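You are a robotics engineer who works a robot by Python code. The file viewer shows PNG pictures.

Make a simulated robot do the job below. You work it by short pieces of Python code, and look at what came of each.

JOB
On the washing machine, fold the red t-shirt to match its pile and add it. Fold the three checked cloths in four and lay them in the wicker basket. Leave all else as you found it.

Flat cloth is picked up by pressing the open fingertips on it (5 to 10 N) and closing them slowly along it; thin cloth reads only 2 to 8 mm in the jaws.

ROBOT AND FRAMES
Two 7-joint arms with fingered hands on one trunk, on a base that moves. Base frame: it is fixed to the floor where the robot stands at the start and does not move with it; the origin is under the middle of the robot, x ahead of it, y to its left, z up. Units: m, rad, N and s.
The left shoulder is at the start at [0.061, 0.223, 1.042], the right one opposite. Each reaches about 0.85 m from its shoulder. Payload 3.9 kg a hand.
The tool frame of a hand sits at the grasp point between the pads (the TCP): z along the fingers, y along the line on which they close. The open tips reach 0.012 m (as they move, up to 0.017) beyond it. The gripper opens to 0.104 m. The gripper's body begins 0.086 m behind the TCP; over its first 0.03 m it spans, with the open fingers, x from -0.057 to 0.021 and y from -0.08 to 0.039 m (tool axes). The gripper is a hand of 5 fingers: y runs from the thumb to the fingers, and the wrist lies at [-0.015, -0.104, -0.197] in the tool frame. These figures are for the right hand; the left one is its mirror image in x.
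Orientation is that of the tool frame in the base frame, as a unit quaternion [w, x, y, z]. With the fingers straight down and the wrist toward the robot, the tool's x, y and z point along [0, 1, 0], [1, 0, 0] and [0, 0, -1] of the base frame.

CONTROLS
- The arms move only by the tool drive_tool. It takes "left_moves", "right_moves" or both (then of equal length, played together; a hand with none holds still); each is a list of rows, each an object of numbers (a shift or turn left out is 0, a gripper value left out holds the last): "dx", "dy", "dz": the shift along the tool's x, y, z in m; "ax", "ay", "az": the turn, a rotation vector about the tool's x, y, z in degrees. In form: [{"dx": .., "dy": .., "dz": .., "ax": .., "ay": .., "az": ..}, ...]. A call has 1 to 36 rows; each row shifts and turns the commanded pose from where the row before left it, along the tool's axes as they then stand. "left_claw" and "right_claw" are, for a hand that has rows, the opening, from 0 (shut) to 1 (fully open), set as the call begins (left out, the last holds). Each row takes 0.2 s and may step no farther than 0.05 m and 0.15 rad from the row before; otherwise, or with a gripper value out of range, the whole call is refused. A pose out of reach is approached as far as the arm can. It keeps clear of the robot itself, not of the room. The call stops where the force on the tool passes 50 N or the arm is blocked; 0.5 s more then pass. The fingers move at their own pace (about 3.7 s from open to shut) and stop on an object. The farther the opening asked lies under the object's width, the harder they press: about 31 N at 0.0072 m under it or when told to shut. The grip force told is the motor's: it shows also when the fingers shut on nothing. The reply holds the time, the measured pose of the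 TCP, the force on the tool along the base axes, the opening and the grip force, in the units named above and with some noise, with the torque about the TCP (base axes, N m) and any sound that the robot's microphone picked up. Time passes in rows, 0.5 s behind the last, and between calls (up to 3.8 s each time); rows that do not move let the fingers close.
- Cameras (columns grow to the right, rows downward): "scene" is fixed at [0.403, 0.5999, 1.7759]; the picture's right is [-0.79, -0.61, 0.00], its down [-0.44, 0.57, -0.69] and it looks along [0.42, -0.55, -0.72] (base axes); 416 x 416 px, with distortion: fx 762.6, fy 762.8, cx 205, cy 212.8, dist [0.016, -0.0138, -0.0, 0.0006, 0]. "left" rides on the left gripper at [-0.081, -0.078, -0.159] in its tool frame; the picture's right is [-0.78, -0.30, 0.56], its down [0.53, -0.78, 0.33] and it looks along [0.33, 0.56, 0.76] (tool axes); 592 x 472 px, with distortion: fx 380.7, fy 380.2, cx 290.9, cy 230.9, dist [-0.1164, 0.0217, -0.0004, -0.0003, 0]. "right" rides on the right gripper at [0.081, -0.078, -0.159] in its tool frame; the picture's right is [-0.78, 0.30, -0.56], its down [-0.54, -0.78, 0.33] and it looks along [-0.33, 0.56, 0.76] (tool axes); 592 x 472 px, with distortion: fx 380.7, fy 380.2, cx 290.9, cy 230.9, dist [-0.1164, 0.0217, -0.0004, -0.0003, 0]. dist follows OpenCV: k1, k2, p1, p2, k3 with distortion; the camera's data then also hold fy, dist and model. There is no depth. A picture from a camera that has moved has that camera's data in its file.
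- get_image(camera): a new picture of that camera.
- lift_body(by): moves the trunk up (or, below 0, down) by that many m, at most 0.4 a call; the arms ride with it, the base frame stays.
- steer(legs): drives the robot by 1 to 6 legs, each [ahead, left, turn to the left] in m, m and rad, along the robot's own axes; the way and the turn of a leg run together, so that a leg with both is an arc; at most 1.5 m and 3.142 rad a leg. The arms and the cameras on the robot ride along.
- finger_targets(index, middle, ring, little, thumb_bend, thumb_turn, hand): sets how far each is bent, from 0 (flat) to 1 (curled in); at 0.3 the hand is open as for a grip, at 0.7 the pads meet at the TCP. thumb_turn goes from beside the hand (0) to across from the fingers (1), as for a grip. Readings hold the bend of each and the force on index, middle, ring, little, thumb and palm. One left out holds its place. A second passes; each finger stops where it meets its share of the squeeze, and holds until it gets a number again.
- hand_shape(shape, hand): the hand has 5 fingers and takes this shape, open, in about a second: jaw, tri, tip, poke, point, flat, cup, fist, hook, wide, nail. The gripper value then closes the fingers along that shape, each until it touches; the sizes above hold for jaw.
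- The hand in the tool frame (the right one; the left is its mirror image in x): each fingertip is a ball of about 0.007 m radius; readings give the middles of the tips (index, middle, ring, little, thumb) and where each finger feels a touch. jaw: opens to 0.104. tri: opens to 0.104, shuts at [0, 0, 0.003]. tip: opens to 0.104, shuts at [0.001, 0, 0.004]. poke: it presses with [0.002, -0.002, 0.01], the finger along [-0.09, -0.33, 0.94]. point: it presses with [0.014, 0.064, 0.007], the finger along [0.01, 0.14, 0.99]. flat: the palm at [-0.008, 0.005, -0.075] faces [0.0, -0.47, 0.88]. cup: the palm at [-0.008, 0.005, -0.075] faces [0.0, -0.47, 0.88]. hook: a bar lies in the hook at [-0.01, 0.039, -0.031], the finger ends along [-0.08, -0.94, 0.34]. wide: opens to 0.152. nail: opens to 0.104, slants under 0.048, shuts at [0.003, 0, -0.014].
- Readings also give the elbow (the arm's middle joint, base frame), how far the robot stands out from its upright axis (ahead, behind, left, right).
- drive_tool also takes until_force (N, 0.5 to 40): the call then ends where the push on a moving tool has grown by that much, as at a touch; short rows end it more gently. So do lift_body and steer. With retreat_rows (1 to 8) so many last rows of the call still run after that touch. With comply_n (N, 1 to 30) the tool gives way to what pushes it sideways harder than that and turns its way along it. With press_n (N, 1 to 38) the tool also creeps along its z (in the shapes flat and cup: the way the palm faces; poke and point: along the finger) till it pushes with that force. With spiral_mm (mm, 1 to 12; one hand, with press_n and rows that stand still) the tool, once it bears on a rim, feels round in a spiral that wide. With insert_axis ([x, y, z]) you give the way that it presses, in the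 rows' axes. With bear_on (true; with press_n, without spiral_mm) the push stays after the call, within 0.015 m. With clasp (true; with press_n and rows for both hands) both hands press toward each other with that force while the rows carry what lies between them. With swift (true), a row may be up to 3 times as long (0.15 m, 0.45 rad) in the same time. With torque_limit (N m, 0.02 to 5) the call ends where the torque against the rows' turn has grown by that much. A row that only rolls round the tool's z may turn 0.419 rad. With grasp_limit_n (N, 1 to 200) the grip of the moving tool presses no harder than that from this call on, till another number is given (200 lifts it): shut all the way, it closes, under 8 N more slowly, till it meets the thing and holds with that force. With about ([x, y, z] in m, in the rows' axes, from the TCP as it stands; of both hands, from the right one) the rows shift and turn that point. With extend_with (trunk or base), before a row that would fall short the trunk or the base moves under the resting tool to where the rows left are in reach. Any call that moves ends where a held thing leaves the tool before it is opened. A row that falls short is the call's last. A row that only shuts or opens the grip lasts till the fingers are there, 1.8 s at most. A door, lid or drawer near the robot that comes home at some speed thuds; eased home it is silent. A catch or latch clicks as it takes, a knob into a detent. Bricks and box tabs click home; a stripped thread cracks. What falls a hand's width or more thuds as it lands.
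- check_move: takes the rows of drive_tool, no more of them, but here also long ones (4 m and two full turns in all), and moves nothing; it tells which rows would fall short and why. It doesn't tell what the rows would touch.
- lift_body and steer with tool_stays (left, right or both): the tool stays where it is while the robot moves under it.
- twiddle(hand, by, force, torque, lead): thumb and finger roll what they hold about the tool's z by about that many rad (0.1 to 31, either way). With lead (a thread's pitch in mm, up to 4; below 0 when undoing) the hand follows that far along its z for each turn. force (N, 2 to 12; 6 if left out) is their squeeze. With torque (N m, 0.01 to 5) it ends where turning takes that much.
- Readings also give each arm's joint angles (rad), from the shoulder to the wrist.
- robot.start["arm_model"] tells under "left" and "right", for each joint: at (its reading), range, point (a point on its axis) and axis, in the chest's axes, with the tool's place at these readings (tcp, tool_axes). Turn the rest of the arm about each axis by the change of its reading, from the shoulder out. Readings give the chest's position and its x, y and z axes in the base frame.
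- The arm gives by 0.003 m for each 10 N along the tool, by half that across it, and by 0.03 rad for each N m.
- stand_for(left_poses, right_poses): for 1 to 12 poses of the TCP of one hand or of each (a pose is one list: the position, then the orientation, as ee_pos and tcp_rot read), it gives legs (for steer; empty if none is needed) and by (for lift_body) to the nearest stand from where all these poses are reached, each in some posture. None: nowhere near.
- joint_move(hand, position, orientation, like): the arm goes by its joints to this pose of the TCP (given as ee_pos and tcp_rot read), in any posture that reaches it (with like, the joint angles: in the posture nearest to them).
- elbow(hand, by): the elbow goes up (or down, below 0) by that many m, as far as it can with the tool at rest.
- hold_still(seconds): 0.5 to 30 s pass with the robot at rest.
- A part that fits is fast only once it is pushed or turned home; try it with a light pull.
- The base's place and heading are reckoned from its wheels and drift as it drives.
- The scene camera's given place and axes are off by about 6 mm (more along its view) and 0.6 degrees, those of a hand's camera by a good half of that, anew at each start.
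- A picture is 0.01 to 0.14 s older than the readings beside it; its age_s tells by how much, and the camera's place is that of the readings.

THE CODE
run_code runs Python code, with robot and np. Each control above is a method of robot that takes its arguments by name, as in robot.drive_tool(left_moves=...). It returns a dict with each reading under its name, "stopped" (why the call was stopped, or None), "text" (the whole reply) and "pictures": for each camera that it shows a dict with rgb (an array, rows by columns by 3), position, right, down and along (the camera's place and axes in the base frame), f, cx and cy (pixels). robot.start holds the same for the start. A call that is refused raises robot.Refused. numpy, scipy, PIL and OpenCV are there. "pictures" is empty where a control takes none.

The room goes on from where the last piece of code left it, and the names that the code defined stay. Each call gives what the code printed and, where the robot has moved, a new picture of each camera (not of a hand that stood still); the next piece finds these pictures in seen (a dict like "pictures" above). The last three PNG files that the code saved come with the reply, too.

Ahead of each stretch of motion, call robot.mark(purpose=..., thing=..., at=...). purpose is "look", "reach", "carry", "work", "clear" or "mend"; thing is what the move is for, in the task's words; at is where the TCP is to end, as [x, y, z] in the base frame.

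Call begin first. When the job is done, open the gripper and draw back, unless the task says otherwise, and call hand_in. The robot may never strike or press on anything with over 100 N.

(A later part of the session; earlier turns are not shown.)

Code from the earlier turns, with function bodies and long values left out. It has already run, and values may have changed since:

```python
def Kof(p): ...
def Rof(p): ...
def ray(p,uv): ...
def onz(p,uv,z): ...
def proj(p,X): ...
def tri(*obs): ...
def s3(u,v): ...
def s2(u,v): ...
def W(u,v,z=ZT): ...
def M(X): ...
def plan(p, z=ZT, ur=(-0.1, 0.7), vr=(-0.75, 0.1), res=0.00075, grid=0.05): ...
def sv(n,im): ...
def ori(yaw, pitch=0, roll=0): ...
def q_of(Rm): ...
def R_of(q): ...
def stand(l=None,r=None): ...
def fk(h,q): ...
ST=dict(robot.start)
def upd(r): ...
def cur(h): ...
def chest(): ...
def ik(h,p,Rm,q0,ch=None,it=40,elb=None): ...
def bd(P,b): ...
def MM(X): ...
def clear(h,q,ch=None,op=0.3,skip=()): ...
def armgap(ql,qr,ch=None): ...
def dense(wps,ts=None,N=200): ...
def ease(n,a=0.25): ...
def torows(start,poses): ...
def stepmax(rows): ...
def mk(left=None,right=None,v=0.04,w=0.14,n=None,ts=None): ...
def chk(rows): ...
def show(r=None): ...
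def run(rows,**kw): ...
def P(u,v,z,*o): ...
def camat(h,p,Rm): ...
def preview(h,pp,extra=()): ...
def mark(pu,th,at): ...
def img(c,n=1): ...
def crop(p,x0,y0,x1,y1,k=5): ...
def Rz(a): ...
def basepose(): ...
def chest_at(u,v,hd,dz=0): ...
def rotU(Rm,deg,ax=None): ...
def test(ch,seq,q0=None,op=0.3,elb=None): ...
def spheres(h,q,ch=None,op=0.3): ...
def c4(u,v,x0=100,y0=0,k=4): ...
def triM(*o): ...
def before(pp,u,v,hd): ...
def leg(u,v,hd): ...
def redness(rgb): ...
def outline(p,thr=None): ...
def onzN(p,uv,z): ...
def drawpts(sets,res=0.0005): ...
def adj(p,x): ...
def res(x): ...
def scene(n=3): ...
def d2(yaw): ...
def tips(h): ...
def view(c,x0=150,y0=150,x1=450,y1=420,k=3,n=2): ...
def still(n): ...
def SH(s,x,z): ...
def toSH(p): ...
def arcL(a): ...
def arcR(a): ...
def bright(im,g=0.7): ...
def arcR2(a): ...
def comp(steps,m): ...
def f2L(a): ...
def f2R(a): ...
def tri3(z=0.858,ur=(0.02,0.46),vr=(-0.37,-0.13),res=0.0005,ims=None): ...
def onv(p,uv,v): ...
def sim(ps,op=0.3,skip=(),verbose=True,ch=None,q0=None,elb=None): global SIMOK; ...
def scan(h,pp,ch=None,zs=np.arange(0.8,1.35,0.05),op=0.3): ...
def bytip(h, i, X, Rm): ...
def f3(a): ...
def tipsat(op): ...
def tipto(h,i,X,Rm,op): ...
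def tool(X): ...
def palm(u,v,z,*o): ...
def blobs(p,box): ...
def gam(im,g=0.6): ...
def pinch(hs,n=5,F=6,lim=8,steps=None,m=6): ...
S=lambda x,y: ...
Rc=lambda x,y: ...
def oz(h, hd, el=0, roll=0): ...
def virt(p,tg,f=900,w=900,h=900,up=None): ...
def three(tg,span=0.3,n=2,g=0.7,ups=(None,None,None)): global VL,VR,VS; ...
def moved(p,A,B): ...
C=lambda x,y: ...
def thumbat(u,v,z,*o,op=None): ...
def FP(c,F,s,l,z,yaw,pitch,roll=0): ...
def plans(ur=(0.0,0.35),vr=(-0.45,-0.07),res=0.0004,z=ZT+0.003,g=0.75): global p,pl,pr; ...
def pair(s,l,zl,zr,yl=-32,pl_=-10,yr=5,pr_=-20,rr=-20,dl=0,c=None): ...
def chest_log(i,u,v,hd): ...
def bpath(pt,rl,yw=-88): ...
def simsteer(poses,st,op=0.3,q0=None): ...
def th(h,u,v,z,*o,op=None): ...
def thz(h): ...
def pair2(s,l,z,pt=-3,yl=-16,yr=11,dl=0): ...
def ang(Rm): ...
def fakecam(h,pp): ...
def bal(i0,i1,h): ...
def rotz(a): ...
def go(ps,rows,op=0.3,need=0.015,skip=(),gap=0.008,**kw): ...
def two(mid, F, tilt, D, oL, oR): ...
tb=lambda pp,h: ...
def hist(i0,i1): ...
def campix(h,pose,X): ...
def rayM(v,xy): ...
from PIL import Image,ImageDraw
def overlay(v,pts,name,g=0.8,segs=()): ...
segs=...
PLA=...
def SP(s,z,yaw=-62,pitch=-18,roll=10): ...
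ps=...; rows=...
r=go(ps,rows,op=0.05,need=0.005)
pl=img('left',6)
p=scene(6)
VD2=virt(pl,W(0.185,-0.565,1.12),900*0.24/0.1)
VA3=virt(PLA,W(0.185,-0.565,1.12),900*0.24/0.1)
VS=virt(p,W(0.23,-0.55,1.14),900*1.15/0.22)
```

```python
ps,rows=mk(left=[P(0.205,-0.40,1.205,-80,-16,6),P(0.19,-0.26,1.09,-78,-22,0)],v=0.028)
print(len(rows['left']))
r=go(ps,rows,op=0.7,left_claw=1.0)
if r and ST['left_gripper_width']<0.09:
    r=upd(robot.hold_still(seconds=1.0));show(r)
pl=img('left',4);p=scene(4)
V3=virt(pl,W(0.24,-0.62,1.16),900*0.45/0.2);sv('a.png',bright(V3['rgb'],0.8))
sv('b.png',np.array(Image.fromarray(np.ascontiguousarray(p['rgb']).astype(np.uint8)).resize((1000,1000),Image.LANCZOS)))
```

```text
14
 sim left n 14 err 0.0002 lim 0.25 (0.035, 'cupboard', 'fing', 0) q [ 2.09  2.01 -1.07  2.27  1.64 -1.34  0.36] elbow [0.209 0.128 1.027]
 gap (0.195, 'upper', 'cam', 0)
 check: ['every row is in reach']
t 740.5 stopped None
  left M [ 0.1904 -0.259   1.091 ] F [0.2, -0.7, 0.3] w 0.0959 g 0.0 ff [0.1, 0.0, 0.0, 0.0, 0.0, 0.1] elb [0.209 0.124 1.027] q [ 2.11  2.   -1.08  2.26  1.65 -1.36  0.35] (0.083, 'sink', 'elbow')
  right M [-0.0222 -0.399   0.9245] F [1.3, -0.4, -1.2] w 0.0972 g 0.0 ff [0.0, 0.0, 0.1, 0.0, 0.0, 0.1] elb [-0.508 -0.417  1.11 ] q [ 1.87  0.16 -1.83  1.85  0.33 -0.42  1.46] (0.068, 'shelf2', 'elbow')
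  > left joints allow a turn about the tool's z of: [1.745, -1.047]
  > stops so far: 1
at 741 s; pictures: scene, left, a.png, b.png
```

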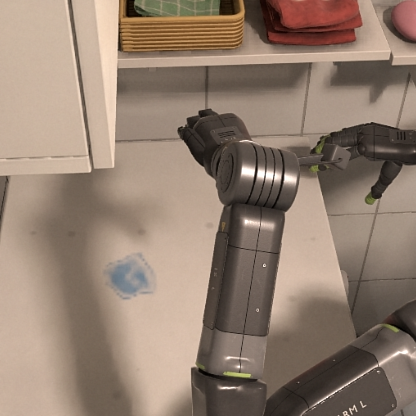

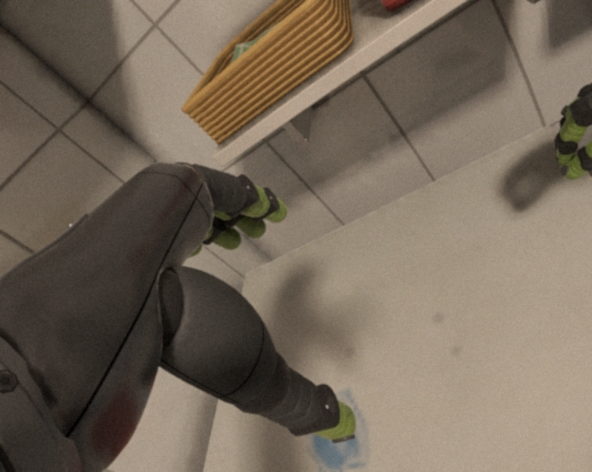

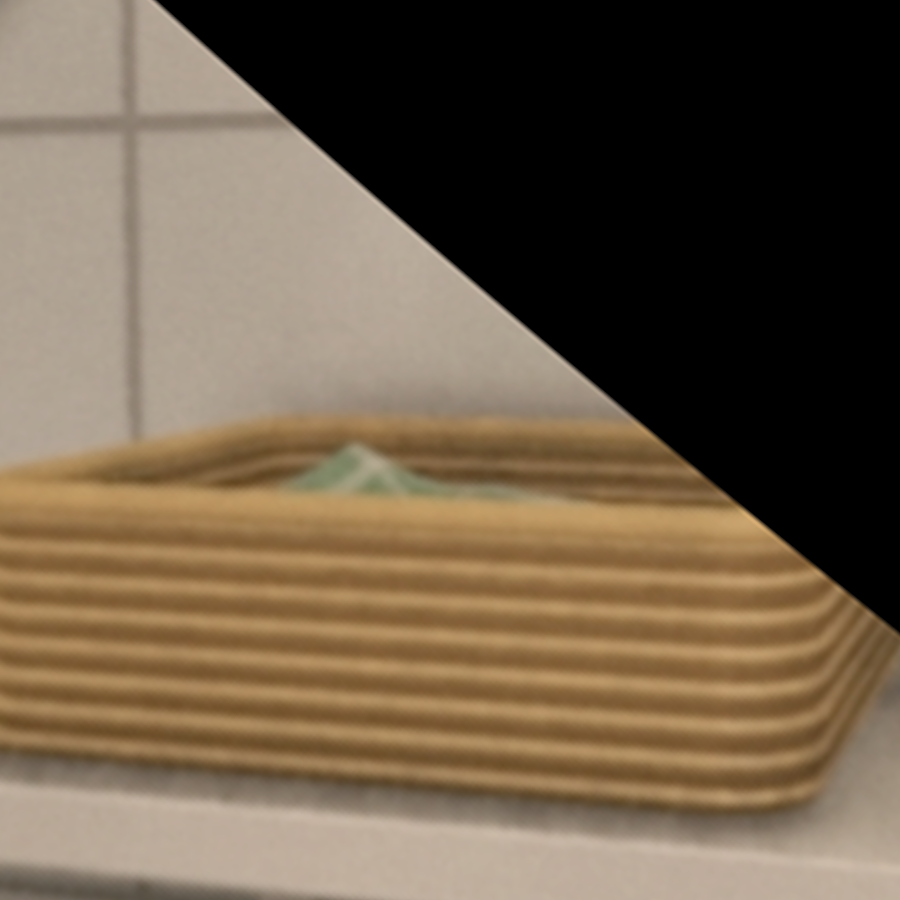

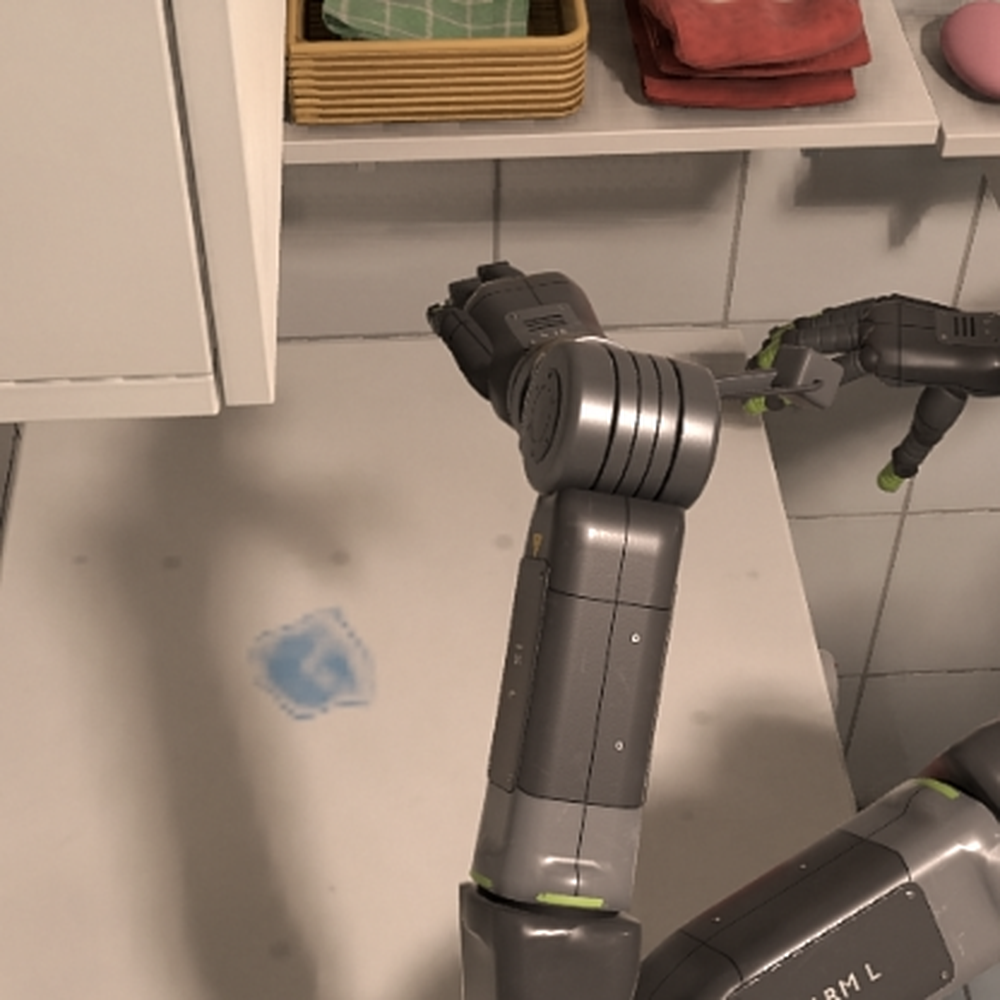

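Request:
hand_in()

```text
Handed in.
```

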